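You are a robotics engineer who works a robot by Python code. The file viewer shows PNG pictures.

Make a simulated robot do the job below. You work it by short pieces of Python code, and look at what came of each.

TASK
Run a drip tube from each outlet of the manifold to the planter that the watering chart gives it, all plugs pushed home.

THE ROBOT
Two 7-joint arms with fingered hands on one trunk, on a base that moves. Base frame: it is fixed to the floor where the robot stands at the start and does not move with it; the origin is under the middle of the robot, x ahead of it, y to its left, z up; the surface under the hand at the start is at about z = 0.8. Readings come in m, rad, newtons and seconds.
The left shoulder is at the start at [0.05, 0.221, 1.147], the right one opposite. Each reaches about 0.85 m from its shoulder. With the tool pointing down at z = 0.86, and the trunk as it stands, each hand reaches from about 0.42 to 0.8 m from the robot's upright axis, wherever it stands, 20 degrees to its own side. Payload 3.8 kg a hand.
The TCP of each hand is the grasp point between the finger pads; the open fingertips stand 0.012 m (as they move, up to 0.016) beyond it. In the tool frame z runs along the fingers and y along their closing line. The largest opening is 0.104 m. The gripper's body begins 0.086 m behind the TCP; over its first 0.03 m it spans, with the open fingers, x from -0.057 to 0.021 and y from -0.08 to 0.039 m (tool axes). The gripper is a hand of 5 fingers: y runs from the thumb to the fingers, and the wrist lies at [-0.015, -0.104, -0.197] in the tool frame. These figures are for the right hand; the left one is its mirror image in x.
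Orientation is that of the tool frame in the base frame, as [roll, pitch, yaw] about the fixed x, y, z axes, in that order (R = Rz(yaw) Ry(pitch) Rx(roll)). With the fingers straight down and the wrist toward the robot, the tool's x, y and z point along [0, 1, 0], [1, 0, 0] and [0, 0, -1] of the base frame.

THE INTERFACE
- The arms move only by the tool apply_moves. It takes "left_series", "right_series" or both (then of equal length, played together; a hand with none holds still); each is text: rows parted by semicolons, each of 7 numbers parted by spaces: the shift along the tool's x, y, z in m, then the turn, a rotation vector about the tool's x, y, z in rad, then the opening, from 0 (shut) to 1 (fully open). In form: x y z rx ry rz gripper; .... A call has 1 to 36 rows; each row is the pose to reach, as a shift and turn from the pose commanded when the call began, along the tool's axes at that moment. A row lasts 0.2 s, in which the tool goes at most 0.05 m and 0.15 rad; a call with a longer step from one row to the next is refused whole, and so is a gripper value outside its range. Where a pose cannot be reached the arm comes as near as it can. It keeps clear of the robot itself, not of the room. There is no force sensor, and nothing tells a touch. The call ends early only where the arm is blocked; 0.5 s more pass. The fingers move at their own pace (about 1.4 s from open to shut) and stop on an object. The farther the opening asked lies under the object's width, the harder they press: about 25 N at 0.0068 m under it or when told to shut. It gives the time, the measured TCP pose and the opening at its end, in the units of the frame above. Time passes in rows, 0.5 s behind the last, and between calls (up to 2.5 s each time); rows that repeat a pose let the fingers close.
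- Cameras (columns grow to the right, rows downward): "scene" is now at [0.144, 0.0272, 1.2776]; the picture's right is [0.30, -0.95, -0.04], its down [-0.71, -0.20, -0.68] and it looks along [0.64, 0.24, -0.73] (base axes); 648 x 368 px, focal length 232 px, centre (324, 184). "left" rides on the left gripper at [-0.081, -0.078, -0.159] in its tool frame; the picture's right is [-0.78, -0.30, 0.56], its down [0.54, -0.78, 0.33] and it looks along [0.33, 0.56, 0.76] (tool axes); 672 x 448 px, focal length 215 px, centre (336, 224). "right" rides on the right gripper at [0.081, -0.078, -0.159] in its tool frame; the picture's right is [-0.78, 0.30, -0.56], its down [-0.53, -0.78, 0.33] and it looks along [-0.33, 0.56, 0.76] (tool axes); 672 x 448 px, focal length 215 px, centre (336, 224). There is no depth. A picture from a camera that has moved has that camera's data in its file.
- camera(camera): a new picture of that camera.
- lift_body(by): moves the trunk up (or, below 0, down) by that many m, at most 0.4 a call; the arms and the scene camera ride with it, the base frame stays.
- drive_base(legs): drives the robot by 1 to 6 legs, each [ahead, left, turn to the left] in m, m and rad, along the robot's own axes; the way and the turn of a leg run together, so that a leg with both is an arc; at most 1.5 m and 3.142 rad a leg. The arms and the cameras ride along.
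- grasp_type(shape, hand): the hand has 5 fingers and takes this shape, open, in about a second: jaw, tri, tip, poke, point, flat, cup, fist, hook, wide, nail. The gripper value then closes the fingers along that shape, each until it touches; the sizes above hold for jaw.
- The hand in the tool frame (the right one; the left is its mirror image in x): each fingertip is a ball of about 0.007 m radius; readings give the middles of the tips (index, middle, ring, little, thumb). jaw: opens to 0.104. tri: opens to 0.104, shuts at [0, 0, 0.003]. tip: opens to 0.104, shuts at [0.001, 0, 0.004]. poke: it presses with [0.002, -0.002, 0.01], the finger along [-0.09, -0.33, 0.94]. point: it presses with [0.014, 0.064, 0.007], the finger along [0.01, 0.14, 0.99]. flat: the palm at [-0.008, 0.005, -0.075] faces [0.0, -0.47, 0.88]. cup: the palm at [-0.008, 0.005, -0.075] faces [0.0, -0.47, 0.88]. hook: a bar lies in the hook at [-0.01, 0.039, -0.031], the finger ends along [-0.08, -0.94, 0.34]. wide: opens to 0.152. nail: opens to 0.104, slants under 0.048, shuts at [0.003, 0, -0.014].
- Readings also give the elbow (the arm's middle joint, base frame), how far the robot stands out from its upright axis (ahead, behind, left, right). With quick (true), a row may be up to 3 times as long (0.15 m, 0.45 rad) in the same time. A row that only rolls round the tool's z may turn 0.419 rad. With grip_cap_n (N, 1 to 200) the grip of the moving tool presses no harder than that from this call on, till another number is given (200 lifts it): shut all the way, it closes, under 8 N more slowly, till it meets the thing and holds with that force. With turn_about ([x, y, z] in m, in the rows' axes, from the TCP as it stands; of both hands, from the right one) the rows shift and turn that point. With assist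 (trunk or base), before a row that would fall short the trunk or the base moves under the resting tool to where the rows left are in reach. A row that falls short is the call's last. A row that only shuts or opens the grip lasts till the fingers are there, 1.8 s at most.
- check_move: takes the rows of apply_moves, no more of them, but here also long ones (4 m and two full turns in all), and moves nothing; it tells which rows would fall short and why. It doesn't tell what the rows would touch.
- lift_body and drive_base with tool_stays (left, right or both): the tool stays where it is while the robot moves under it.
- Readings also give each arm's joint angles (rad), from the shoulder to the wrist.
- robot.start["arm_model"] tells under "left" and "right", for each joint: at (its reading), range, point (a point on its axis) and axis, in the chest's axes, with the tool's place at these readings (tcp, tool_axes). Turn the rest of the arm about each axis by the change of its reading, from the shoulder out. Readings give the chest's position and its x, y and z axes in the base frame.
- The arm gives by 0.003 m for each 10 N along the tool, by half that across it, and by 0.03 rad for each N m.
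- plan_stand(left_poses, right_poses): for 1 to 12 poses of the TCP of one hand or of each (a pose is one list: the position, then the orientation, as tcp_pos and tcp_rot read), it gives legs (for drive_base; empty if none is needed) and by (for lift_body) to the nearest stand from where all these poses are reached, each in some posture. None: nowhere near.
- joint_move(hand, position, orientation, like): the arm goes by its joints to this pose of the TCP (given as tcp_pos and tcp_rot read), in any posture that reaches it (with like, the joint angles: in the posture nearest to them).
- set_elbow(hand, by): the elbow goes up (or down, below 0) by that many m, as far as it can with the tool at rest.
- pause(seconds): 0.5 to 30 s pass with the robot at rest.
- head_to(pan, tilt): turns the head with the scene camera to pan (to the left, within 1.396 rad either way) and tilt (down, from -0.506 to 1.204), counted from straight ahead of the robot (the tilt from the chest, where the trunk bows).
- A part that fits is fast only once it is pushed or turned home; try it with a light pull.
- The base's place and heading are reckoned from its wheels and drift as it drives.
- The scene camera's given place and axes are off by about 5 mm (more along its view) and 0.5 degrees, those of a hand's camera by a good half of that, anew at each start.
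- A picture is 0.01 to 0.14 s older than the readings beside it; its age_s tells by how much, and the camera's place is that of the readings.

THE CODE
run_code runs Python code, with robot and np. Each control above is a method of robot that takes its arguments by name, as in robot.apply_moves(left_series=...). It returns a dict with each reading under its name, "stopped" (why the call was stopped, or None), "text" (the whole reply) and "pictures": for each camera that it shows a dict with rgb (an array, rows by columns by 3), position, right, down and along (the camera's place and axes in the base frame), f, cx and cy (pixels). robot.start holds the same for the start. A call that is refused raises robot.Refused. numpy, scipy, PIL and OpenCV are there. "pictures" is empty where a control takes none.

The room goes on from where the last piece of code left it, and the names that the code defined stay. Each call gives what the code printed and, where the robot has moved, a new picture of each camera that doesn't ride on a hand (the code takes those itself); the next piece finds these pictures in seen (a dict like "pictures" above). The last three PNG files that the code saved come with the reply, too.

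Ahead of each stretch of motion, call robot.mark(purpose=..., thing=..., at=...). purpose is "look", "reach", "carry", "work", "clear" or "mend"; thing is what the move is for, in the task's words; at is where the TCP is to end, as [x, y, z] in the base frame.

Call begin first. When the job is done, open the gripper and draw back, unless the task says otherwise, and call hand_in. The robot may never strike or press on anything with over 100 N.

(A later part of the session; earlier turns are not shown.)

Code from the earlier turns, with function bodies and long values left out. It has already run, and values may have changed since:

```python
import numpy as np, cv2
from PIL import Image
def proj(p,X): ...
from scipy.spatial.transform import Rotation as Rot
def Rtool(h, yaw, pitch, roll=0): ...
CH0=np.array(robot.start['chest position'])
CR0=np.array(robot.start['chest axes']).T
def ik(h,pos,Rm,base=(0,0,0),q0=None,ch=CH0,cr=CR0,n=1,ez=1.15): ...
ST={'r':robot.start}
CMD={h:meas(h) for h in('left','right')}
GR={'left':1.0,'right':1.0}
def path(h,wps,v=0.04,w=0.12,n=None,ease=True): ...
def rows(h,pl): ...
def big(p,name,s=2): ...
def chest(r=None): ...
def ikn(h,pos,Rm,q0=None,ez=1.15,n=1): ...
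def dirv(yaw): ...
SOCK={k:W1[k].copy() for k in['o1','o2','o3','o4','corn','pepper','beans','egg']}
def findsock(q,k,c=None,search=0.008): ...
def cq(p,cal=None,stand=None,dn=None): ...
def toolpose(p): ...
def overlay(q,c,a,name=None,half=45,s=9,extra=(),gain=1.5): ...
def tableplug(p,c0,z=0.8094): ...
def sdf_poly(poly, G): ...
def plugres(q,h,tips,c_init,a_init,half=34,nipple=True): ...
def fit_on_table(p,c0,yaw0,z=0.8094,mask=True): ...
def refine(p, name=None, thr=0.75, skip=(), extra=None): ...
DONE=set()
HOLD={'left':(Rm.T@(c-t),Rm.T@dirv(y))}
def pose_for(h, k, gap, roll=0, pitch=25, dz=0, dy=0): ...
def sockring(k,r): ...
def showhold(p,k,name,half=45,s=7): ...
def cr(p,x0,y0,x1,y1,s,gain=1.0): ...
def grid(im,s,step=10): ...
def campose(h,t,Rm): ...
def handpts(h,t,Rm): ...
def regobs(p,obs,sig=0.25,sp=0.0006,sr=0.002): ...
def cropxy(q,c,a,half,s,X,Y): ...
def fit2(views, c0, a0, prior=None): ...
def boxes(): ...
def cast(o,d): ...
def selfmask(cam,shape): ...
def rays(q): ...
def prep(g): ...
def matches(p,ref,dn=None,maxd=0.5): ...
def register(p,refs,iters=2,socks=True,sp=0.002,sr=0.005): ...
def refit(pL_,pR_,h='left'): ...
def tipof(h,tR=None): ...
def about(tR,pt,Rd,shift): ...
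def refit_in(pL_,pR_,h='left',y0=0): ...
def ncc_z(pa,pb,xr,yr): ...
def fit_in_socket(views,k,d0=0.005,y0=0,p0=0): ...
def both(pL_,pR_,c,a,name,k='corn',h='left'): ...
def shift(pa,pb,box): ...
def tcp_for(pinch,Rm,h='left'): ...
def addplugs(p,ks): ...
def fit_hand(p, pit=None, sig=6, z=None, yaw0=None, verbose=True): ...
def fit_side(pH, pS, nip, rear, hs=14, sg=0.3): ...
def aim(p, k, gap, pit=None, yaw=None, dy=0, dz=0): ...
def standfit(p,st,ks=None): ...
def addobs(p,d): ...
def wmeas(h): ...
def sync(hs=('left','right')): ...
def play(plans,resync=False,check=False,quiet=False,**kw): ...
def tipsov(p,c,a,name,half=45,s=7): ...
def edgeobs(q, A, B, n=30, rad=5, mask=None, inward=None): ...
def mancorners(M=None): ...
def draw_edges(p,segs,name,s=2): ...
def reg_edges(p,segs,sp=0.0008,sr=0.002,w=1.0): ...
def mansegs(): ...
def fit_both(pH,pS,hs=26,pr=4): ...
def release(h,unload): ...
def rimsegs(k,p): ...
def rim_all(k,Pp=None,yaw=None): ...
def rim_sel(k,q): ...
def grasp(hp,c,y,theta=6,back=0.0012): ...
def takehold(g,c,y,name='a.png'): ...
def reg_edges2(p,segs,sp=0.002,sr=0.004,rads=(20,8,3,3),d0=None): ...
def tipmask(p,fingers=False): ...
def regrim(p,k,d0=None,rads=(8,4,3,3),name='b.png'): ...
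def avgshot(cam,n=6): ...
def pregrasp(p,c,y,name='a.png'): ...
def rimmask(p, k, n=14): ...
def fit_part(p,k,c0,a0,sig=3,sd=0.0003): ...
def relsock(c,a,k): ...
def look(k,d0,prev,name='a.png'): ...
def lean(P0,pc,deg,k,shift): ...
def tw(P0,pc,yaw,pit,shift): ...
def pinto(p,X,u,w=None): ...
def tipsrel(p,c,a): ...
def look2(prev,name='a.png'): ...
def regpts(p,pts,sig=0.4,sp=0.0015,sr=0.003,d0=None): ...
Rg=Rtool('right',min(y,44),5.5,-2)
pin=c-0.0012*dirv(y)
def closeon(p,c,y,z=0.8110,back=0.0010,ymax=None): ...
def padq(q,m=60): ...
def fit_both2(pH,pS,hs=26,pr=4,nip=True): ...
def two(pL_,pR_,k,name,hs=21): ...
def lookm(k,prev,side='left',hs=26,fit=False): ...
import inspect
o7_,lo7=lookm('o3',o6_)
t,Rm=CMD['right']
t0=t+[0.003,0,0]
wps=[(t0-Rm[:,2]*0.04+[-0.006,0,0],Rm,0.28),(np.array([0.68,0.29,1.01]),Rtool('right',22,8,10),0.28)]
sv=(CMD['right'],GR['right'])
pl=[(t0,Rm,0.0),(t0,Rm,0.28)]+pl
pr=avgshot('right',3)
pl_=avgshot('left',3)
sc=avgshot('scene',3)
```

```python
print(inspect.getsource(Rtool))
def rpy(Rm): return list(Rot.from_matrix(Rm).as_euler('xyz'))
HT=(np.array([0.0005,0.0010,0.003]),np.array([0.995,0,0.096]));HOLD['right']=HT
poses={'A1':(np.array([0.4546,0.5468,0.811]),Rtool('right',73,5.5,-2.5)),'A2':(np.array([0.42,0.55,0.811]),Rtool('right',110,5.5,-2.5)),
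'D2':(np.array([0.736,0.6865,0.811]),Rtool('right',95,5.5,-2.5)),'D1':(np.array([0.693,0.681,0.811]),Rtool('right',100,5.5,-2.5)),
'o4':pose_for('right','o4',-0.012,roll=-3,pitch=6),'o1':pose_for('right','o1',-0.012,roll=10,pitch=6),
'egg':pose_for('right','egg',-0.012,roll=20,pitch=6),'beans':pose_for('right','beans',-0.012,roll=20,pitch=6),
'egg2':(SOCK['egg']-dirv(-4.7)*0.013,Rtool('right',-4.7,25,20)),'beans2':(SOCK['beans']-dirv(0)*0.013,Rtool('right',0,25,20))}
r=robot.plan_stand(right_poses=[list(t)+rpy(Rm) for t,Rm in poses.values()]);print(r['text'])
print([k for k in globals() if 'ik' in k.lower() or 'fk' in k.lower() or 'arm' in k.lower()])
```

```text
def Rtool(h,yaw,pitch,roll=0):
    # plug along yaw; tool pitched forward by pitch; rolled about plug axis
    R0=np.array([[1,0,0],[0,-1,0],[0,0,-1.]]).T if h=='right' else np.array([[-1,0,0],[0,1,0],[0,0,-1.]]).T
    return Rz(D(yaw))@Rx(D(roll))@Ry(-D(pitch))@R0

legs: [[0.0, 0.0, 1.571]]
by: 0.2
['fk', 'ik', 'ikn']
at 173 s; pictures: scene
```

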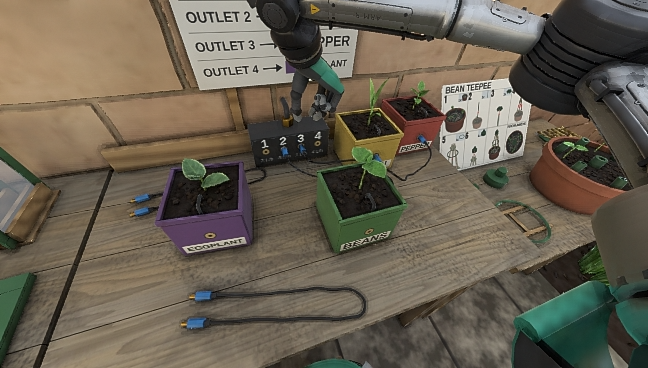

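```python
c_,C_=chest();print(c_,C_.round(3),CH0,CR0.round(3))
q0=ST['r']['right_joint angles']
poses['A2b']=(np.array([0.43,0.53,0.811]),Rtool('right',135,5.5,-2.5))
poses['o4b']=pose_for('right','o4',-0.012,roll=8,pitch=6)
for base in [(0.06,0.66,0),(0.03,0.60,0),(0.06,0.58,0),(0.0,0.62,0)]:
    print(base)
    for k,(t,Rm) in poses.items():
        q,e,el,wr=ik('right',t,Rm,base,q0=q0,ez=1.13)
        print('  %-7s'%k,q.round(2),'err %.1f'%(e*1000),'elbow',el.round(2),'wrist',wr.round(2))
```

```text
[0.1253 0.4418 1.1505] [[ 0.99  -0.008  0.143]
 [ 0.008  1.     0.001]
 [-0.143 -0.     0.99 ]] [0.0109 0.0012 1.1526] [[ 0.99   0.     0.141]
 [ 0.     1.     0.   ]
 [-0.141 -0.     0.99 ]]
(0.06, 0.66, 0)
  A1      [ 1.7   0.82 -2.11  2.37 -2.67  1.44 -1.01] err 0.0 elbow [0.33 0.24 1.13] wrist [0.34 0.55 1.  ]
  A2      [ 1.61  1.16 -2.07  2.47 -2.78  0.92 -1.72] err 0.0 elbow [0.25 0.18 1.12] wrist [0.33 0.48 1.  ]
  D2      [ 1.68  0.11 -2.03  0.99 -1.98  0.68 -1.94] err 0.0 elbow [0.4  0.44 1.12] wrist [0.63 0.64 1.  ]
  D1      [ 1.68  0.26 -1.98  1.28 -2.15  0.72 -1.87] err 0.0 elbow [0.4  0.39 1.13] wrist [0.59 0.63 1.  ]
  o4      [ 1.57  0.26 -1.74  0.19 -2.12  1.3  -1.44] err 8.6 elbow [0.4  0.39 1.1 ] wrist [0.72 0.34 1.05]
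  o1      [ 1.6   0.1  -1.7   0.2  -1.94  1.42 -1.36] err 1.2 elbow [0.4  0.44 1.11] wrist [0.73 0.45 1.07]
  egg     [ 1.67  0.73 -1.7   1.9  -1.82  1.69 -0.26] err 0.0 elbow [0.35 0.27 1.13] wrist [0.5  0.56 1.09]
  beans   [ 1.63  1.68 -1.68  2.09 -1.97  1.45 -1.07] err 0.0 elbow [0.11 0.15 1.14] wrist [0.41 0.25 1.09]
  egg2    [ 1.68  0.76 -1.8   2.1  -2.11  1.66  0.11] err 0.0 elbow [0.34 0.26 1.13] wrist [0.44 0.57 1.06]
  beans2  [ 1.72  1.88 -1.87  2.28 -2.24  1.19 -0.8 ] err 0.0 elbow [0.05 0.15 1.14] wrist [0.35 0.26 1.06]
  A2b     [ 1.59  1.3  -1.97  2.33 -2.21  0.55 -2.63] err 0.0 elbow [0.21 0.17 1.12] wrist [0.37 0.43 1.  ]
  o4b     [ 1.58  0.32 -1.63  0.19 -2.01  1.29 -1.55] err 11.6 elbow [0.39 0.38 1.11] wrist [0.71 0.31 1.07]
(0.03, 0.6, 0)
  A1      [ 1.7   0.57 -2.04  2.19 -2.54  1.45 -0.97] err 0.0 elbow [0.34 0.24 1.13] wrist [0.34 0.55 1.  ]
  A2      [ 1.67  0.86 -2.06  2.32 -2.7   0.99 -1.57] err 0.0 elbow [0.29 0.18 1.12] wrist [0.33 0.48 1.  ]
  D2      [ 1.47 -0.33 -1.75  0.21 -1.86  0.69 -2.45] err 0.8 elbow [0.34 0.5  1.08] wrist [0.63 0.64 1.  ]
  D1      [ 1.67 -0.02 -2.06  0.91 -1.9   0.66 -2.01] err 0.0 elbow [0.37 0.41 1.12] wrist [0.59 0.63 1.  ]
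  o4      [ 1.57  0.16 -1.72  0.19 -2.15  1.33 -1.37] err 24.1 elbow [0.37 0.36 1.1 ] wrist [0.69 0.34 1.05]
  o1      [ 1.6   0.   -1.68  0.19 -1.97  1.41 -1.27] err 23.0 elbow [0.37 0.41 1.11] wrist [0.7  0.44 1.07]
  egg     [ 1.68  0.5  -1.7   1.69 -1.78  1.69 -0.25] err 0.0 elbow [0.35 0.27 1.13] wrist [0.5  0.56 1.09]
  beans   [ 1.17  1.5  -1.2   2.09 -1.98  1.55 -0.91] err 0.0 elbow [0.13 0.09 1.13] wrist [0.41 0.25 1.09]
  egg2    [ 1.68  0.52 -1.79  1.89 -2.05  1.66  0.13] err 0.0 elbow [0.35 0.26 1.13] wrist [0.44 0.57 1.06]
  beans2  [ 1.48  1.66 -1.65  2.29 -2.26  1.28 -0.57] err 0.0 elbow [0.08 0.09 1.14] wrist [0.35 0.26 1.06]
  A2b     [ 1.66  1.02 -2.01  2.22 -2.31  0.59 -2.36] err 0.0 elbow [0.26 0.15 1.13] wrist [0.37 0.43 1.  ]
  o4b     [ 1.58  0.22 -1.58  0.19 -2.08  1.31 -1.46] err 24.6 elbow [0.37 0.35 1.11] wrist [0.69 0.31 1.07]
(0.06, 0.58, 0)
  A1      [ 1.71  0.48 -2.06  2.23 -2.52  1.53 -0.87] err 0.0 elbow [0.38 0.25 1.13] wrist [0.34 0.55 1.  ]
  A2      [ 1.68  0.77 -2.1   2.38 -2.75  1.09 -1.45] err 0.0 elbow [0.34 0.18 1.13] wrist [0.33 0.48 1.  ]
  D2      [ 1.64 -0.2  -2.12  0.65 -1.77  0.68 -2.04] err 0.0 elbow [0.39 0.44 1.11] wrist [0.63 0.64 1.  ]
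  D1      [ 1.68  0.   -2.02  1.05 -2.05  0.73 -1.86] err 0.0 elbow [0.4  0.39 1.12] wrist [0.59 0.63 1.  ]
  o4      [ 1.57  0.13 -1.72  0.19 -2.15  1.39 -1.35] err 3.6 elbow [0.4  0.35 1.1 ] wrist [0.72 0.34 1.05]
  o1      [ 1.6  -0.03 -1.71  0.19 -1.95  1.47 -1.24] err 5.0 elbow [0.4  0.4  1.11] wrist [0.72 0.44 1.07]
  egg     [ 1.68  0.48 -1.71  1.77 -1.76  1.71 -0.14] err 0.0 elbow [0.38 0.25 1.13] wrist [0.5  0.56 1.09]
  beans   [ 0.5   1.54 -0.55  2.22 -1.99  1.56 -0.83] err 0.0 elbow [0.14 0.07 1.13] wrist [0.41 0.25 1.09]
  egg2    [ 1.69  0.48 -1.8   1.95 -2.03  1.69  0.23] err 0.0 elbow [0.38 0.25 1.13] wrist [0.44 0.57 1.06]
  beans2  [ 1.58  1.72 -1.77  2.42 -2.31  1.32 -0.51] err 0.0 elbow [0.09 0.07 1.14] wrist [0.35 0.26 1.06]
  A2b     [ 1.66  0.98 -2.04  2.3  -2.47  0.65 -2.18] err 0.0 elbow [0.29 0.13 1.12] wrist [0.37 0.43 1.  ]
  o4b     [ 1.59  0.19 -1.67  0.19 -1.99  1.36 -1.44] err 3.3 elbow [0.4  0.33 1.11] wrist [0.73 0.3  1.07]
(0.0, 0.62, 0)
  A1      [ 1.69  0.64 -2.02  2.13 -2.54  1.37 -1.06] err 0.0 elbow [0.3  0.25 1.13] wrist [0.34 0.55 1.  ]
  A2      [ 1.66  0.92 -2.02  2.25 -2.64  0.9  -1.69] err 0.0 elbow [0.25 0.18 1.12] wrist [0.33 0.48 1.  ]
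  D2      [ 1.44 -0.29 -1.4   0.19 -2.15  0.68 -2.55] err 15.5 elbow [0.31 0.51 1.08] wrist [0.61 0.64 1.  ]
  D1      [ 1.65 -0.07 -2.11  0.71 -1.68  0.59 -2.24] err 0.0 elbow [0.34 0.45 1.11] wrist [0.59 0.63 1.  ]
  o4      [ 1.57  0.19 -1.7   0.19 -2.18  1.27 -1.38] err 45.5 elbow [0.34 0.37 1.1 ] wrist [0.66 0.34 1.05]
  o1      [ 1.6   0.04 -1.7   0.19 -1.96  1.35 -1.3 ] err 41.9 elbow [0.34 0.42 1.11] wrist [0.67 0.44 1.07]
  egg     [ 1.68  0.51 -1.7   1.58 -1.79  1.67 -0.36] err 0.0 elbow [0.32 0.28 1.13] wrist [0.5  0.56 1.09]
  beans   [ 1.38  1.44 -1.39  1.95 -1.97  1.53 -0.99] err 0.0 elbow [0.12 0.11 1.13] wrist [0.41 0.25 1.09]
  egg2    [ 1.68  0.55 -1.78  1.81 -2.06  1.61  0.03] err 0.0 elbow [0.31 0.27 1.13] wrist [0.44 0.57 1.06]
  beans2  [ 1.2   1.61 -1.34  2.16 -2.21  1.25 -0.64] err 0.0 elbow [0.07 0.11 1.14] wrist [0.35 0.26 1.06]
  A2b     [ 1.66  1.03 -1.98  2.12 -2.14  0.54 -2.55] err 0.0 elbow [0.22 0.16 1.13] wrist [0.37 0.43 1.  ]
  o4b     [ 1.58  0.25 -1.57  0.19 -2.09  1.25 -1.47] err 46.7 elbow [0.34 0.36 1.11] wrist [0.66 0.31 1.07]
at 173 s; pictures: none, as the robot has not moved
```

```python
def chk(seq,h='right',g=0.28):
    pl=[(t,Rm,g) for t,Rm in seq];return robot.check_move(**{h+'_series':rows(h,pl)})['text']
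up=lambda P,dz:(P[0]+[0,0,dz],P[1])
print('A1',chk([up(poses['A1'],0.2),poses['A1']]))
print('A1->o4',chk([up(poses['A1'],0.2),poses['A1'],up(poses['A1'],0.08),(np.array([0.6,0.37,0.98]),Rtool('right',20,6,0)),poses['o4']]))
for y in (73,90,110,135):
    P=(np.array([0.42,0.55,0.811]),Rtool('right',y,5.5,-2.5));print('A2',y,chk([up(poses['A1'],0.2),up(P,0.1),P]))
print('egg',chk([up(poses['A1'],0.2),poses['A1'],up(poses['A1'],0.06),poses['egg'],poses['egg2']]))
for k,(t,Rm) in poses.items():
    q,e,el,wr=ikn('right',t,Rm,ez=1.13)
    print('  %-7s'%k,q.round(2),'err %.1f'%(e*1000),'elbow',el.round(2),'wrist',wr.round(2))
```

```text
A1 every row is in reach
right fingertips at the last pose, as now bent (base frame): [[0.483, 0.555, 0.81], [0.479, 0.538, 0.809], [0.442, 0.526, 0.865], [0.437, 0.515, 0.87], [0.438, 0.559, 0.808]]
A1->o4 every row is in reach
right fingertips at the last pose, as now bent (base frame): [[0.778, 0.211, 0.856], [0.761, 0.21, 0.855], [0.738, 0.242, 0.911], [0.727, 0.243, 0.916], [0.769, 0.255, 0.854]]
A2 73 every row is in reach
right fingertips at the last pose, as now bent (base frame): [[0.448, 0.558, 0.81], [0.444, 0.542, 0.809], [0.407, 0.529, 0.865], [0.403, 0.518, 0.87], [0.403, 0.563, 0.808]]
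A2 90 every row is in reach
right fingertips at the last pose, as now bent (base frame): [[0.446, 0.565, 0.81], [0.447, 0.548, 0.809], [0.416, 0.525, 0.865], [0.415, 0.514, 0.87], [0.402, 0.556, 0.808]]
A2 110 every row is in reach
right fingertips at the last pose, as now bent (base frame): [[0.442, 0.572, 0.81], [0.449, 0.556, 0.809], [0.427, 0.524, 0.865], [0.429, 0.512, 0.87], [0.404, 0.548, 0.808]]
A2 135 every row is in reach
right fingertips at the last pose, as now bent (base frame): [[0.434, 0.577, 0.81], [0.446, 0.566, 0.809], [0.44, 0.527, 0.865], [0.447, 0.518, 0.87], [0.409, 0.54, 0.808]]
egg every row is in reach
right fingertips at the last pose, as now bent (base frame): [[0.544, 0.505, 0.857], [0.528, 0.508, 0.851], [0.489, 0.523, 0.905], [0.477, 0.524, 0.906], [0.539, 0.548, 0.87]]
  A1      [ 1.71 -0.07 -2.    1.96 -2.27  1.65 -0.66] err 0.0 elbow [0.46 0.27 1.13] wrist [0.34 0.55 1.  ]
  A2      [ 1.71  0.14 -2.05  2.2  -2.58  1.33 -1.11] err 0.0 elbow [0.46 0.21 1.13] wrist [0.33 0.48 1.  ]
  D2      [ 1.4  -0.4  -1.57  0.56 -2.43  0.91 -1.95] err 22.2 elbow [0.41 0.36 1.07] wrist [0.61 0.62 1.  ]
  D1      [ 1.57 -0.4  -1.97  0.69 -2.05  0.85 -1.84] err 0.0 elbow [0.42 0.36 1.1 ] wrist [0.59 0.63 1.  ]
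  o4      [ 1.7   0.24 -1.92  0.89 -1.96  1.66 -0.85] err 0.0 elbow [0.46 0.18 1.13] wrist [0.73 0.34 1.05]
  o1      [ 1.68 -0.08 -1.89  0.58 -1.74  1.6  -0.85] err 0.0 elbow [0.45 0.27 1.13] wrist [0.73 0.45 1.07]
  egg     [ 1.69  0.07 -1.72  1.6  -1.66  1.72  0.1 ] err 0.0 elbow [0.46 0.23 1.13] wrist [0.5  0.56 1.09]
  beans   [ 1.62  1.28 -1.72  2.49 -1.95  1.71 -0.29] err 0.0 elbow [ 0.28 -0.05  1.13] wrist [0.41 0.25 1.09]
  egg2    [ 1.7   0.02 -1.8   1.73 -1.88  1.76  0.46] err 0.0 elbow [0.46 0.25 1.13] wrist [0.44 0.57 1.06]
  beans2  [ 1.55  1.2  -1.79  2.51 -2.27  1.69  0.01] err 33.4 elbow [ 0.3  -0.04  1.12] wrist [0.39 0.27 1.05]
  A2b     [ 1.7   0.41 -2.05  2.24 -2.63  0.93 -1.63] err 0.0 elbow [0.45 0.13 1.13] wrist [0.37 0.43 1.  ]
  o4b     [ 1.69  0.37 -1.81  0.98 -1.91  1.59 -0.88] err 0.0 elbow [0.45 0.14 1.13] wrist [0.73 0.3  1.07]
at 173 s; pictures: scene
```

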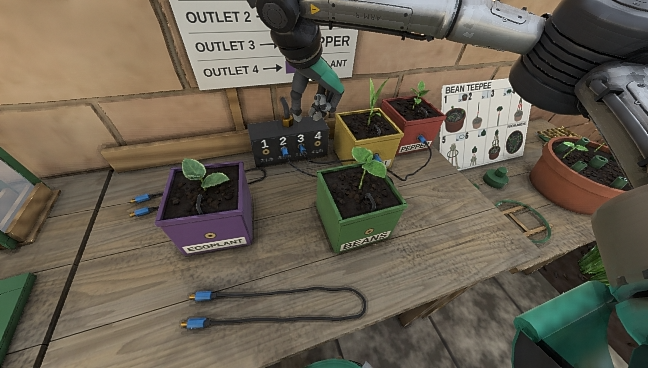

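```python
refine(sc)
for c0 in ([0.4546,0.5468,0.8082],[0.4125,0.5586,0.8082]):
    c,y,l=tableplug(sc,np.array(c0),z=0.8082);print(c.round(4),round(y,1),round(l,4))
    c,y,cost=fit_on_table(sc,c,y,z=0.8082,mask=False);print('  fit',c.round(4),round(y,1),cost)
    if c0[0]>0.45:cA,yA=c,y
refine(pl_)
c,y,cost=fit_on_table(pl_,cA,yA,z=0.8082,mask=False);print(' left fit',c.round(4),round(y,1),cost)
overlay(cq(sc),cA,dirv(yA),'a.png',half=22,s=12)
Rg=Rtool('right',yA,5.5,-2.5);pin=cA.copy();pin[2]=0.8148
wps=[(np.array([0.56,0.39,1.03]),Rtool('right',50,6,3),0.27),(np.array([0.462,0.505,0.95]),Rtool('right',68,5.5,-2),0.27),(pin+[0,0,0.04],Rg,0.27),(pin,Rg,0.27)]
CMD['right']=toolpose(pr)
pl=path('right',wps,v=0.035,w=0.12)
print(len(pl),robot.check_move(right_series=rows('right',pl))['text']);print(np.array([p[0] for p in pl]).round(3))
```

```text
reg ['o1', 'o4', 'beans', 'egg'] dn [ 0.  -0.1  0.1  0.2 -0.1 -1.2] res px [-0.04  0.1  -0.1   0.03  0.06 -0.09  0.05 -0.04]
[0.4552 0.5479 0.8082] 78.0 0.0204
  fit [0.4555 0.5481 0.8082] 78.2 116.18504158226453
[0.413  0.5592 0.8082] 76.6 0.0197
  fit [0.4132 0.5597 0.8082] 77.0 103.833714657565
reg ['o1'] dn [-0.  -0.   0.   0.  -0.1 -0.1] res px [-0.01 -0.  ]
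Traceback (most recent call last):
  File "code165", line 7, in <module>
    c,y,cost=fit_on_table(pl_,cA,yA,z=0.8082,mask=False);print(' left fit',c.round(4),round(y,1),cost)
             ~~~~~~~~~~~~^^^^^^^^^^^^^^^^^^^^^^^^^^^^^^^
  File "code24", line 37, in fit_on_table
    f=plugres(q,p['cam'],tipmask(p) if mask else [],c0,dirv(yaw0))
  File "code24", line 22, in plugres
    hi=np.percentile(bl[(b0>0.5)&(w>0)],60);B=np.clip((bl+5)/(0.85*hi+5),0,1)
                     ~~^^^^^^^^^^^^^^^^
IndexError: boolean index did not match indexed array along axis 0; size of axis is 4080 but size of corresponding boolean axis is 4624
at 173 s; pictures: none, as the robot has not moved
```

```python
Rg=Rtool('right',77,5.5,-2.5);pin=cA.copy();pin[2]=0.8155
robot.mark(purpose="reach",thing="far plug of the front tube",at=list(pin))
wps=[(np.array([0.56,0.39,1.03]),Rtool('right',50,6,3),0.27),(np.array([0.463,0.505,0.95]),Rtool('right',72,5.5,-2),0.27),(pin+[0,0,0.04],Rg,0.27),(pin,Rg,0.27)]
CMD['right']=wmeas('right')
pl=path('right',wps,v=0.035,w=0.12)
play({'right':pl},check=True)
a1=avgshot('right',3);s_=avgshot('scene',2)
big(a1,'a.png');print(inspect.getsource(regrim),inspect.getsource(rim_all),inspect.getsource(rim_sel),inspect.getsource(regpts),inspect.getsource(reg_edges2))
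```

```text
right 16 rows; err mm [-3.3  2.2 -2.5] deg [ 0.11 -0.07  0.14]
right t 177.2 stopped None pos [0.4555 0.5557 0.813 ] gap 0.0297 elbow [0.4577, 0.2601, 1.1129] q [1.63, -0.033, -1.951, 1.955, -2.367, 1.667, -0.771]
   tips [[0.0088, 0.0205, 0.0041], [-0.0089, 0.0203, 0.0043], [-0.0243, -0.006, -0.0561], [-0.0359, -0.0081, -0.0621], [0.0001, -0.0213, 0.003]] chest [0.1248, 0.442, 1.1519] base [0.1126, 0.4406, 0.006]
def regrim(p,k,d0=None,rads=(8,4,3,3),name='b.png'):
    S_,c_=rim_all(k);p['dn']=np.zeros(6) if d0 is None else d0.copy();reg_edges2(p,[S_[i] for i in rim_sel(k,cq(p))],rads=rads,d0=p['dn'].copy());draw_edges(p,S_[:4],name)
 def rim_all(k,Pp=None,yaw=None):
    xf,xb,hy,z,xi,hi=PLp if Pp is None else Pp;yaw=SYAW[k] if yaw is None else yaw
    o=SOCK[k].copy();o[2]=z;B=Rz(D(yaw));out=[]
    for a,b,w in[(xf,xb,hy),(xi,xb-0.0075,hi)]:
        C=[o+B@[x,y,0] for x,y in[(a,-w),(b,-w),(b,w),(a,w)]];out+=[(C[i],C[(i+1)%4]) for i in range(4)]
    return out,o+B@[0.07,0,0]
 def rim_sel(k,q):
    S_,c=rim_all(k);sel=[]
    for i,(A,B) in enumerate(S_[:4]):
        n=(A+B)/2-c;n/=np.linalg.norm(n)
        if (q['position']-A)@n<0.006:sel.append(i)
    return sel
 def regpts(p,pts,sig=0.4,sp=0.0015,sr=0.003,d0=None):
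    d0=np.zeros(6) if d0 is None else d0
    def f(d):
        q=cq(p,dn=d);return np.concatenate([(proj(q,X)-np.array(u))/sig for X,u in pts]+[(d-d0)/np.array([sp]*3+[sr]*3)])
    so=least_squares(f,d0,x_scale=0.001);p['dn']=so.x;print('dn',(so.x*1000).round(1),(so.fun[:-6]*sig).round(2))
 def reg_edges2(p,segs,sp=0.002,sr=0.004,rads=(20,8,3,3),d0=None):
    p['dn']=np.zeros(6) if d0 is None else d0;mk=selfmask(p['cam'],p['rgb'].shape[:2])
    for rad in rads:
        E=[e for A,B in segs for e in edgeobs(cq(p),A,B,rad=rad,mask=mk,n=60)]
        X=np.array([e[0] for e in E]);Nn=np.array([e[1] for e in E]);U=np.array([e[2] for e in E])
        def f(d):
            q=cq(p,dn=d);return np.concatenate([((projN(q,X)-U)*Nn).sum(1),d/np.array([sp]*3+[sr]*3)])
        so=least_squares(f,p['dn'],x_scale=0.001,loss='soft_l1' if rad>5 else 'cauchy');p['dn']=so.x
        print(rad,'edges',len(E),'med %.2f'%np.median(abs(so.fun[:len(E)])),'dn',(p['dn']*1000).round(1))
at 177 s; pictures: scene, a.png
```

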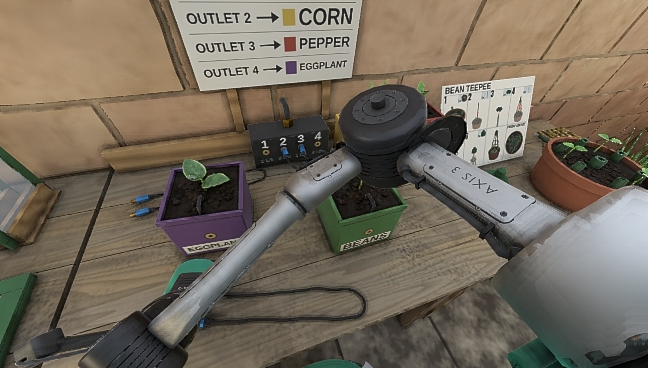

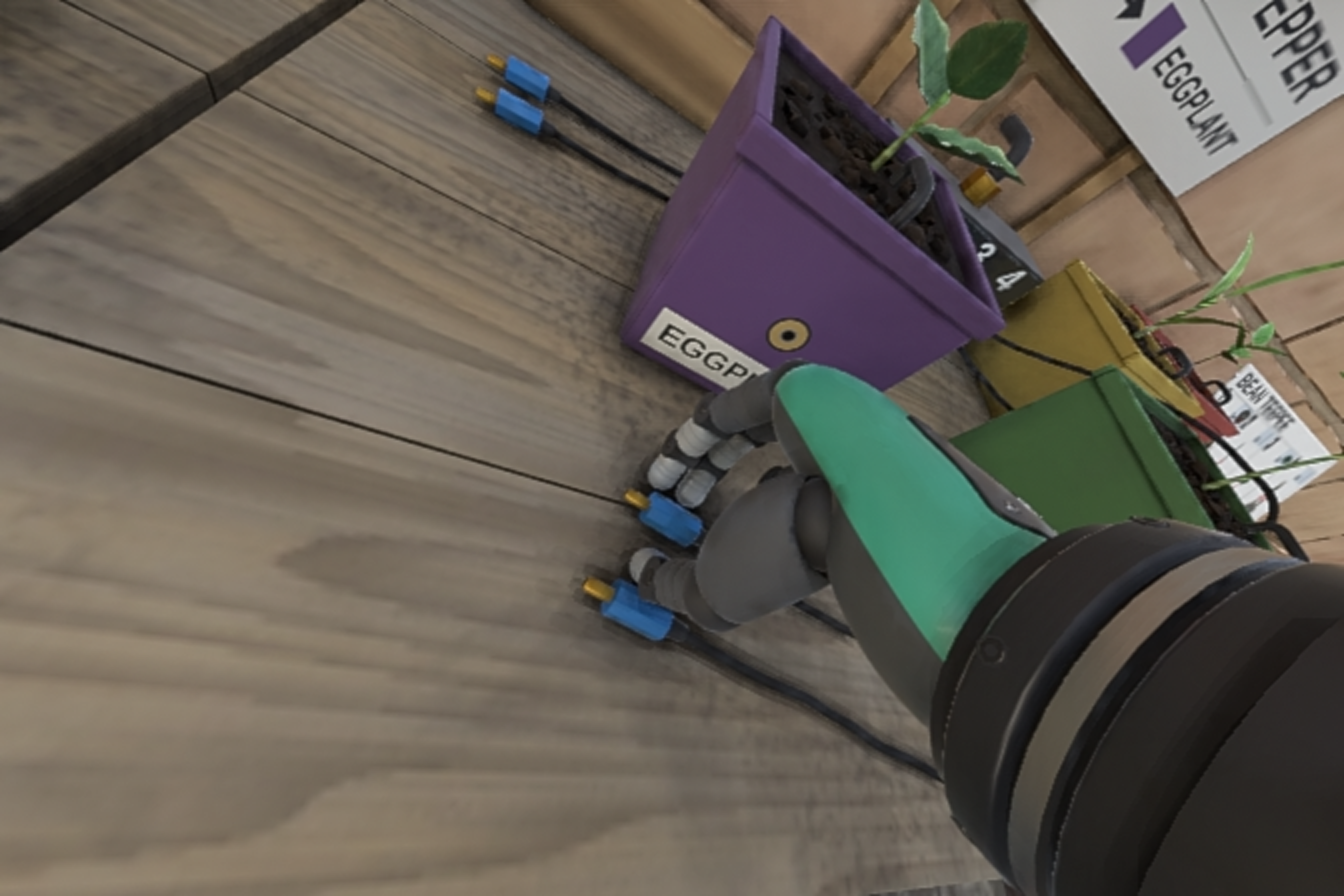

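```python
refine(a1);d_ring=a1['dn'].copy()
regrim(a1,'egg',d0=d_ring);print('ring resid',findsock(cq(a1),'egg')[3]-SOCK['egg'],rim_sel('egg',cq(a1)))
d_rim=a1['dn'].copy()
for d in (np.zeros(6),d_ring,d_rim):
    a1['dn']=d;c,y=pregrasp(a1,cA,yA)
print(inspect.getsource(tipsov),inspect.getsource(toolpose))
```

```text
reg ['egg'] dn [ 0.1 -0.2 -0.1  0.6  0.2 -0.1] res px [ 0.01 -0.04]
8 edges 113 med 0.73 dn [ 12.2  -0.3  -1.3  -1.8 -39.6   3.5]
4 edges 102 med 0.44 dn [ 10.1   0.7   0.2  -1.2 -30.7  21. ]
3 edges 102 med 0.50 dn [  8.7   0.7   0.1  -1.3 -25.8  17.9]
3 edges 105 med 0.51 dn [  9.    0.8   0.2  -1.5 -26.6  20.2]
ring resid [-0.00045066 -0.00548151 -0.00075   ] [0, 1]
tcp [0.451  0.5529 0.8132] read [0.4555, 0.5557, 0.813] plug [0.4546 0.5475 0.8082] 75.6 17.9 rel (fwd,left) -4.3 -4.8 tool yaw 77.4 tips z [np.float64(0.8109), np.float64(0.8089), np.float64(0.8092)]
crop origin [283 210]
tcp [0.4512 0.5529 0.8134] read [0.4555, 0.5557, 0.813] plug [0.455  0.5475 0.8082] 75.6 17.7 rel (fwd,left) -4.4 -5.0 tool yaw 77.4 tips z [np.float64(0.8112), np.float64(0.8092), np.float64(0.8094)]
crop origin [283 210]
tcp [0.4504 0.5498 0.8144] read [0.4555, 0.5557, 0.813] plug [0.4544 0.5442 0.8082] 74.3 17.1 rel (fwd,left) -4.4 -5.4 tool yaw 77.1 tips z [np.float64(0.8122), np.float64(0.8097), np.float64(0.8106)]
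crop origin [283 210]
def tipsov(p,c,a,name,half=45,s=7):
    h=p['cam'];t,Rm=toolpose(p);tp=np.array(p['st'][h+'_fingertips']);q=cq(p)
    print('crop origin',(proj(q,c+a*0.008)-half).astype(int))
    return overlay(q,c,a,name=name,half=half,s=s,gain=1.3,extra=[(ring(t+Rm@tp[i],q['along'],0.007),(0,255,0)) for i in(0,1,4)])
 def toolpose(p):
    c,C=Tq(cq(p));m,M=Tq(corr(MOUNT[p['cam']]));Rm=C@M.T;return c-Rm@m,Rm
at 177 s; pictures: b.png, a.png
```

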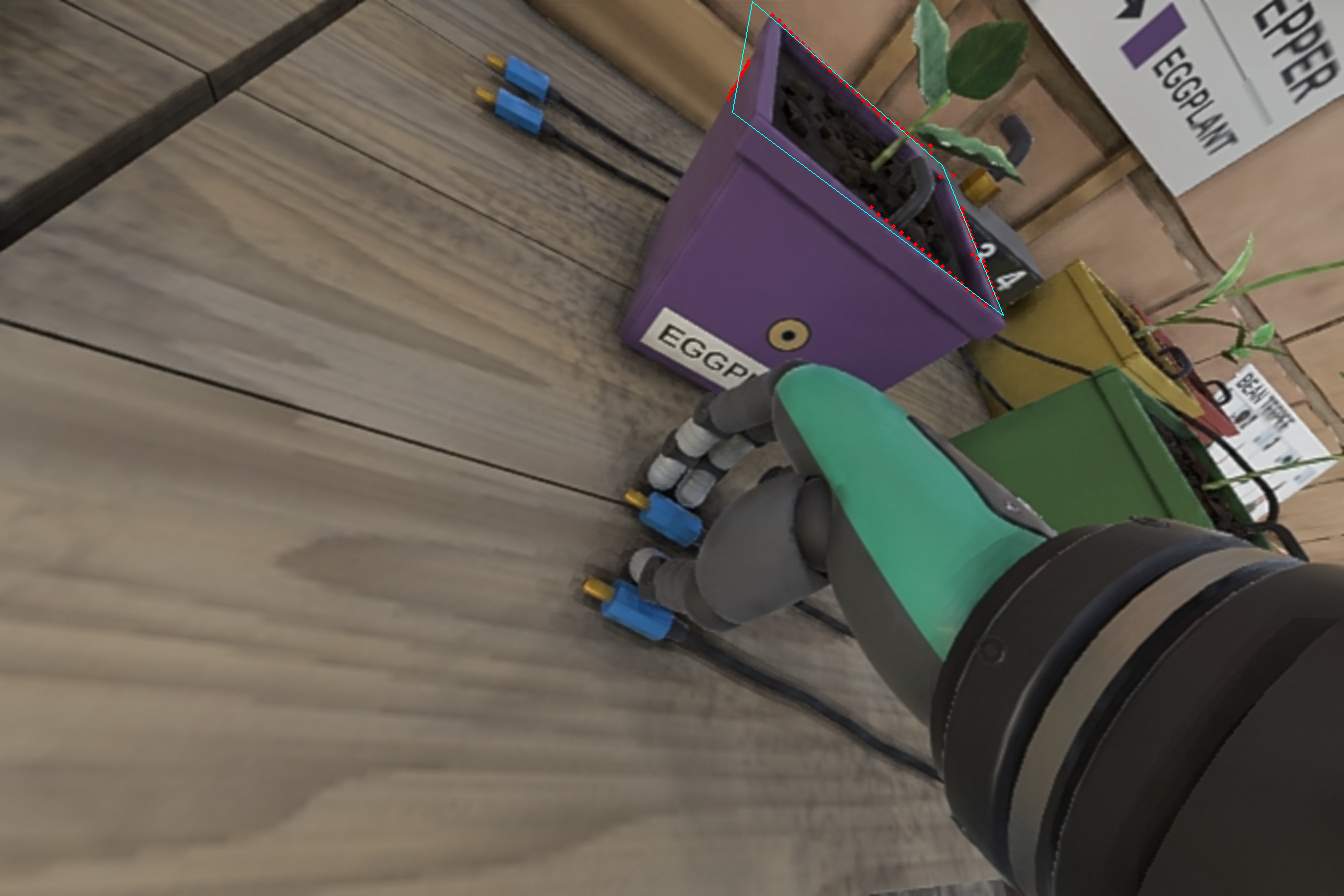

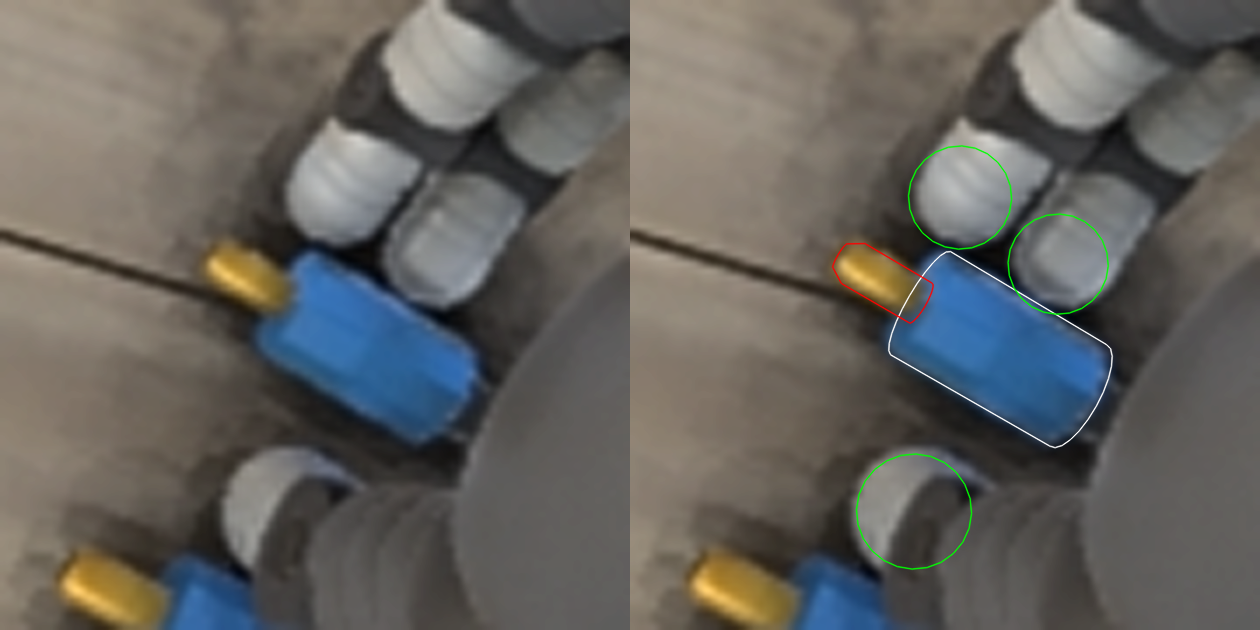

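```python
a1['dn']=d_ring;c,y=pregrasp(a1,cA,yA)
robot.mark(purpose="reach",thing="far plug of the front tube",at=[c[0],c[1],0.811])
g1=closeon(a1,c,y)
refine(g1)
c2,y2=pregrasp(g1,c,y)
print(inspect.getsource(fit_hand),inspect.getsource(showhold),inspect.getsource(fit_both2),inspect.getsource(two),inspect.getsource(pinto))
```

```text
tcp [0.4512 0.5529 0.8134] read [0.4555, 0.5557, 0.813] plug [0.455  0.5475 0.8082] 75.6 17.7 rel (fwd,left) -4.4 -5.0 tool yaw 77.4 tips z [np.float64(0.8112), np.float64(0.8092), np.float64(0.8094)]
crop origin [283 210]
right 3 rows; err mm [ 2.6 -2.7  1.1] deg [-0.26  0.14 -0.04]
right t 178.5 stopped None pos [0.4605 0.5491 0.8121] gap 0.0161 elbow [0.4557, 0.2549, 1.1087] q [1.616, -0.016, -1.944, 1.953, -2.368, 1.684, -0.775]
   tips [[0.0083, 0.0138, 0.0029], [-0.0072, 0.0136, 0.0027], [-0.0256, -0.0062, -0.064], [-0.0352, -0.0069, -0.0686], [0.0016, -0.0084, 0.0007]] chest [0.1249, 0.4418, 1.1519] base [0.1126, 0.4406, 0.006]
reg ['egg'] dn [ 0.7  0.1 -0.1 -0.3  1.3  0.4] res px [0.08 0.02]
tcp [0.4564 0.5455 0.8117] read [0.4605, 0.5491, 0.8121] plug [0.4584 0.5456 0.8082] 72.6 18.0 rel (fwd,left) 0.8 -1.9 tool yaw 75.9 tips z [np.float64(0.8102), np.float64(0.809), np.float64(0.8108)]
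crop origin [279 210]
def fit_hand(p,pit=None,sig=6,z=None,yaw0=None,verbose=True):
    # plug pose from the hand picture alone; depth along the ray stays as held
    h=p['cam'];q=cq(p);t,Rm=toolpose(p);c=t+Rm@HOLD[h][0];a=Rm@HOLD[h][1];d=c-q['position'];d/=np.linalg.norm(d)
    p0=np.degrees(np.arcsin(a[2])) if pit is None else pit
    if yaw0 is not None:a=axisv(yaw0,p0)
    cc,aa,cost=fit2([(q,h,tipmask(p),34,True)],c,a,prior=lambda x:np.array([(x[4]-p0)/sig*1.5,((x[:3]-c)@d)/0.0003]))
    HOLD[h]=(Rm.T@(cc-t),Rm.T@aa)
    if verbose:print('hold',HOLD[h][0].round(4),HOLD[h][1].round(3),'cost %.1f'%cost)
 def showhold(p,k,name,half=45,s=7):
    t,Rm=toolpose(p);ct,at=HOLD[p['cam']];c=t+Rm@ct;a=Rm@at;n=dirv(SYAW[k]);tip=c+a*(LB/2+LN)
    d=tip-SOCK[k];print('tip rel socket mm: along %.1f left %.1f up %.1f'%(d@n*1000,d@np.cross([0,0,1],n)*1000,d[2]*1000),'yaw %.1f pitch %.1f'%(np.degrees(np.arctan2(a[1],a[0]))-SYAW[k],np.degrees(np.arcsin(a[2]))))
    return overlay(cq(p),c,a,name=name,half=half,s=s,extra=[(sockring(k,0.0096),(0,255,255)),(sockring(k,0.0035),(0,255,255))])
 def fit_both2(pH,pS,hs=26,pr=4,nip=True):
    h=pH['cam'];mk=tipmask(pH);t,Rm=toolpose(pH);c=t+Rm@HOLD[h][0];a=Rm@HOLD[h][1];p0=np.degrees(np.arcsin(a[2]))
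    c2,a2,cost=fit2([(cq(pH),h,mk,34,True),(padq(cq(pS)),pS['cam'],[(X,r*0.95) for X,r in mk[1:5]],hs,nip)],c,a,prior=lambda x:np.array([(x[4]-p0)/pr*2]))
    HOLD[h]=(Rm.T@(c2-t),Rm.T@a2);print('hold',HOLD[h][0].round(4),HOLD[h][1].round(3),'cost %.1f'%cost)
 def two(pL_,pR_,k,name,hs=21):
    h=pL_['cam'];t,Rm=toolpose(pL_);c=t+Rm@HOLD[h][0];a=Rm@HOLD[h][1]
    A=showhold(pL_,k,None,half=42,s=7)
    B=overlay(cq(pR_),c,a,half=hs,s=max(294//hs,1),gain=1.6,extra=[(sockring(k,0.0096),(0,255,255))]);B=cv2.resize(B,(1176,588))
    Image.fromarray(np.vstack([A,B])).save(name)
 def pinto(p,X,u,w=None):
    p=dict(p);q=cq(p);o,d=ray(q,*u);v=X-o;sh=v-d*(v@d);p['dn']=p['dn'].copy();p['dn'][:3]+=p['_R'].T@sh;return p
at 178 s; pictures: scene, a.png
```

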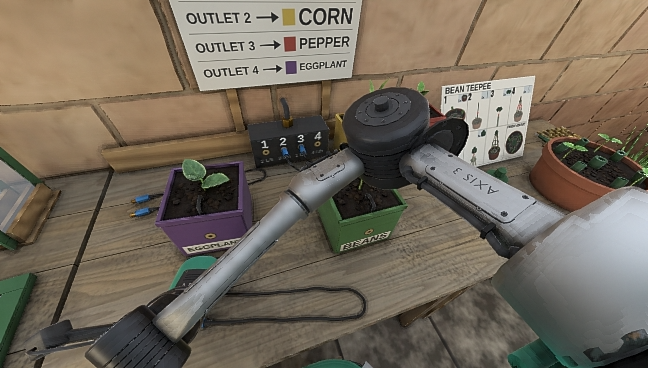

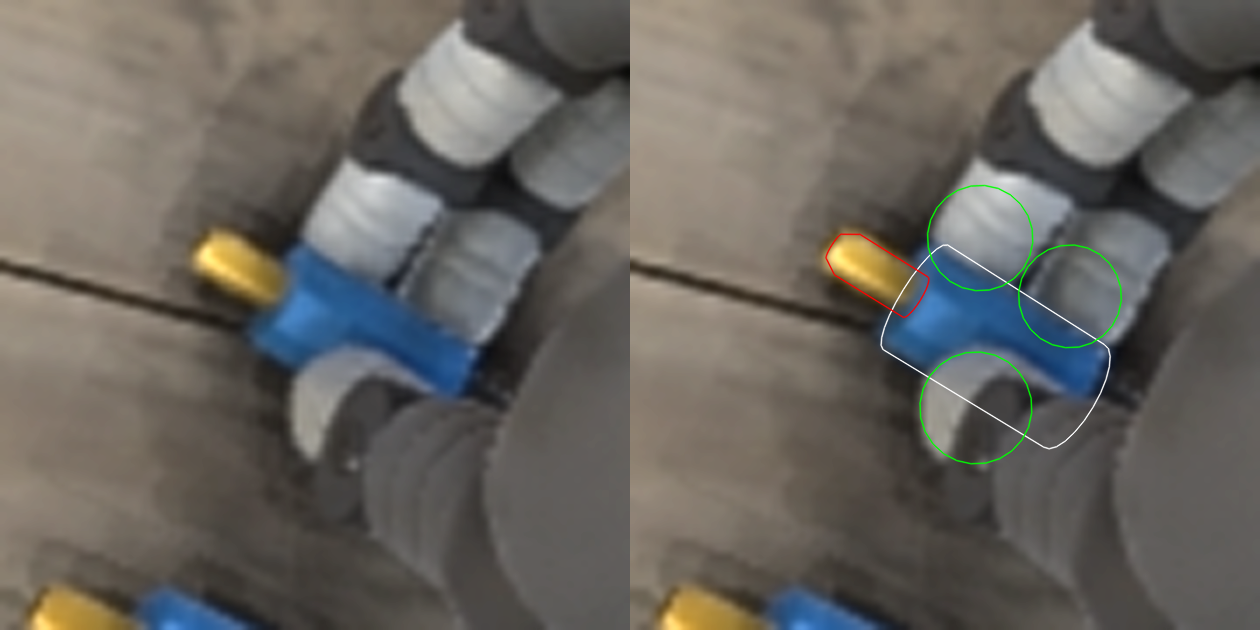

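```python
t,Rm=toolpose(g1);CMD['right']=(t,Rm)
HOLD['right']=(Rm.T@(c2+[0,0,.0003]-t)+[0,-.0003,.0004],Rm.T@dirv(y2));print(HOLD['right'])
P4=pose_for('right','o4',0.03,roll=-5,pitch=6)
robot.mark(purpose="carry",thing="plug of the front tube to outlet 4",at=list(P4[0]))
wps=[(t+[0,-0.003,0.03],Rm,0),(np.array([0.468,0.46,0.91]),Rtool('right',55,6,-2),0),(np.array([0.53,0.375,0.95]),Rtool('right',22,6,0),0),(np.array([0.62,0.355,0.95]),Rtool('right',2,6,0),0),(np.array([0.695,0.31,0.94]),Rtool('right',-5,6,-3),0)]
pl=path('right',wps,v=0.028,w=0.11)
play({'right':pl},check=True)
h1=avgshot('right',3);s_=avgshot('scene',2);big(h1,'a.png');big(s_,'b.png')
```

```text
(array([0.00034576, 0.00146826, 0.00377375]), array([0.99424275, 0.05276622, 0.09325816]))
right 19 rows; err mm [ 3.1 -1.  -2.1] deg [-0.05  0.04  0.08]
right t 182.9 stopped None pos [0.7012 0.3142 0.9379] gap 0.0121 elbow [0.4514, 0.2028, 1.2064] q [1.986, 0.159, -2.073, 1.168, -1.59, 1.815, -0.559]
   tips [[0.0098, 0.0108, 0.0028], [-0.0104, 0.0099, 0.0021], [-0.0249, -0.0052, -0.0652], [-0.0371, -0.0063, -0.0706], [0.0017, -0.0094, 0.0002]] chest [0.125, 0.4415, 1.1499] base [0.1126, 0.4406, 0.006]
at 183 s; pictures: scene, a.png, b.png
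```

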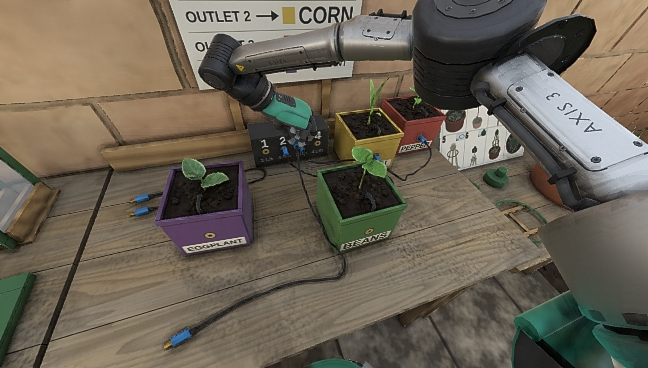

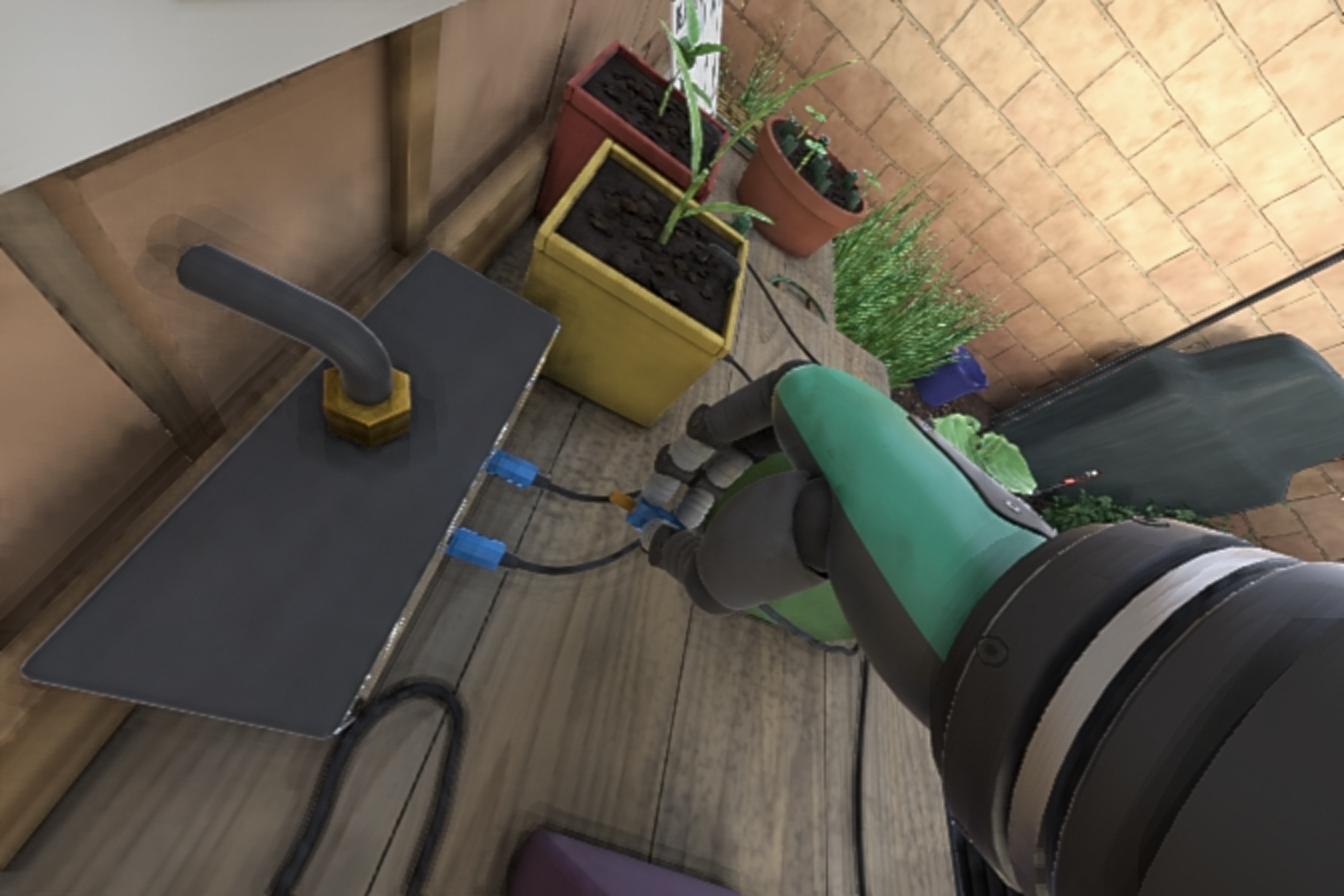

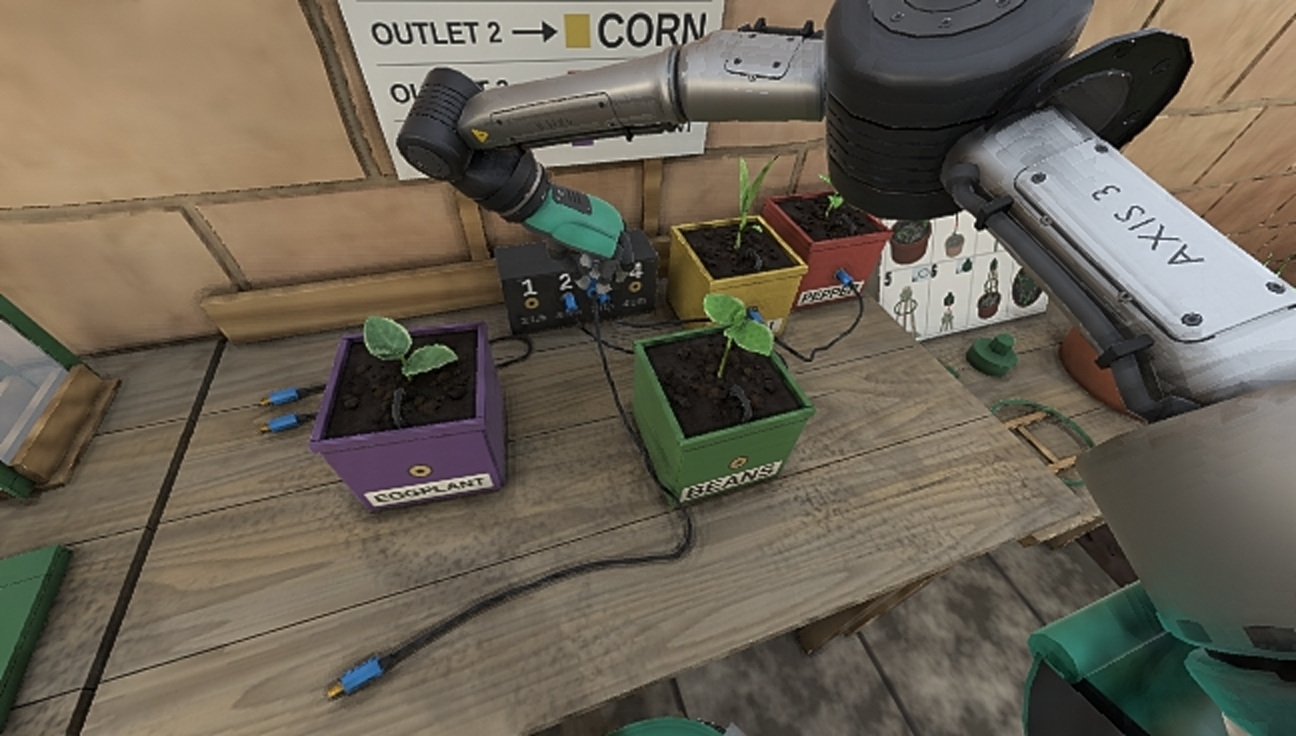

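```python
reg_edges2(h1,mansegs(),rads=(10,6,3,3),d0=np.zeros(6),sp=0.002,sr=0.003)
H0=HOLD['right']
t,Rm=toolpose(h1);print(t,CMD['right'][0])
fit_hand(h1)
t,Rm=toolpose(h1);c=t+Rm@HOLD['right'][0];a=Rm@HOLD['right'][1]
print('yaw',np.degrees(np.arctan2(a[1],a[0])),'pitch',np.degrees(np.arcsin(a[2])))
tipsov(h1,c,a,'a.png',half=35,s=9)
Image.fromarray(np.hstack([cr(a_,295,225,365,290,9,1.4) for a_ in (g1,h1)])).save('c.png')
l1=avgshot('left',3);Image.fromarray(cr(l1,500,0,672,100,7,1.3)).save('b.png')
```

```text
10 edges 231 med 0.24 dn [ 0.1 -1.   0.9  4.1 -0.8 -1.2]
6 edges 231 med 0.23 dn [ 0.1 -1.   0.9  4.1 -0.6 -1.2]
3 edges 219 med 0.18 dn [ 0.9 -1.3  1.   1.9 -2.4 -0.2]
3 edges 219 med 0.18 dn [ 0.9 -1.3  1.   1.9 -2.4 -0. ]
[0.69730056 0.30855027 0.93741203] [0.695 0.31  0.94 ]
hold [ 0.0007 -0.0014  0.0055] [0.976 0.159 0.148] cost 17.5
yaw -14.12133509342859 pitch -1.970316767690682
crop origin [286 222]
at 183 s; pictures: a.png, c.png, b.png
```

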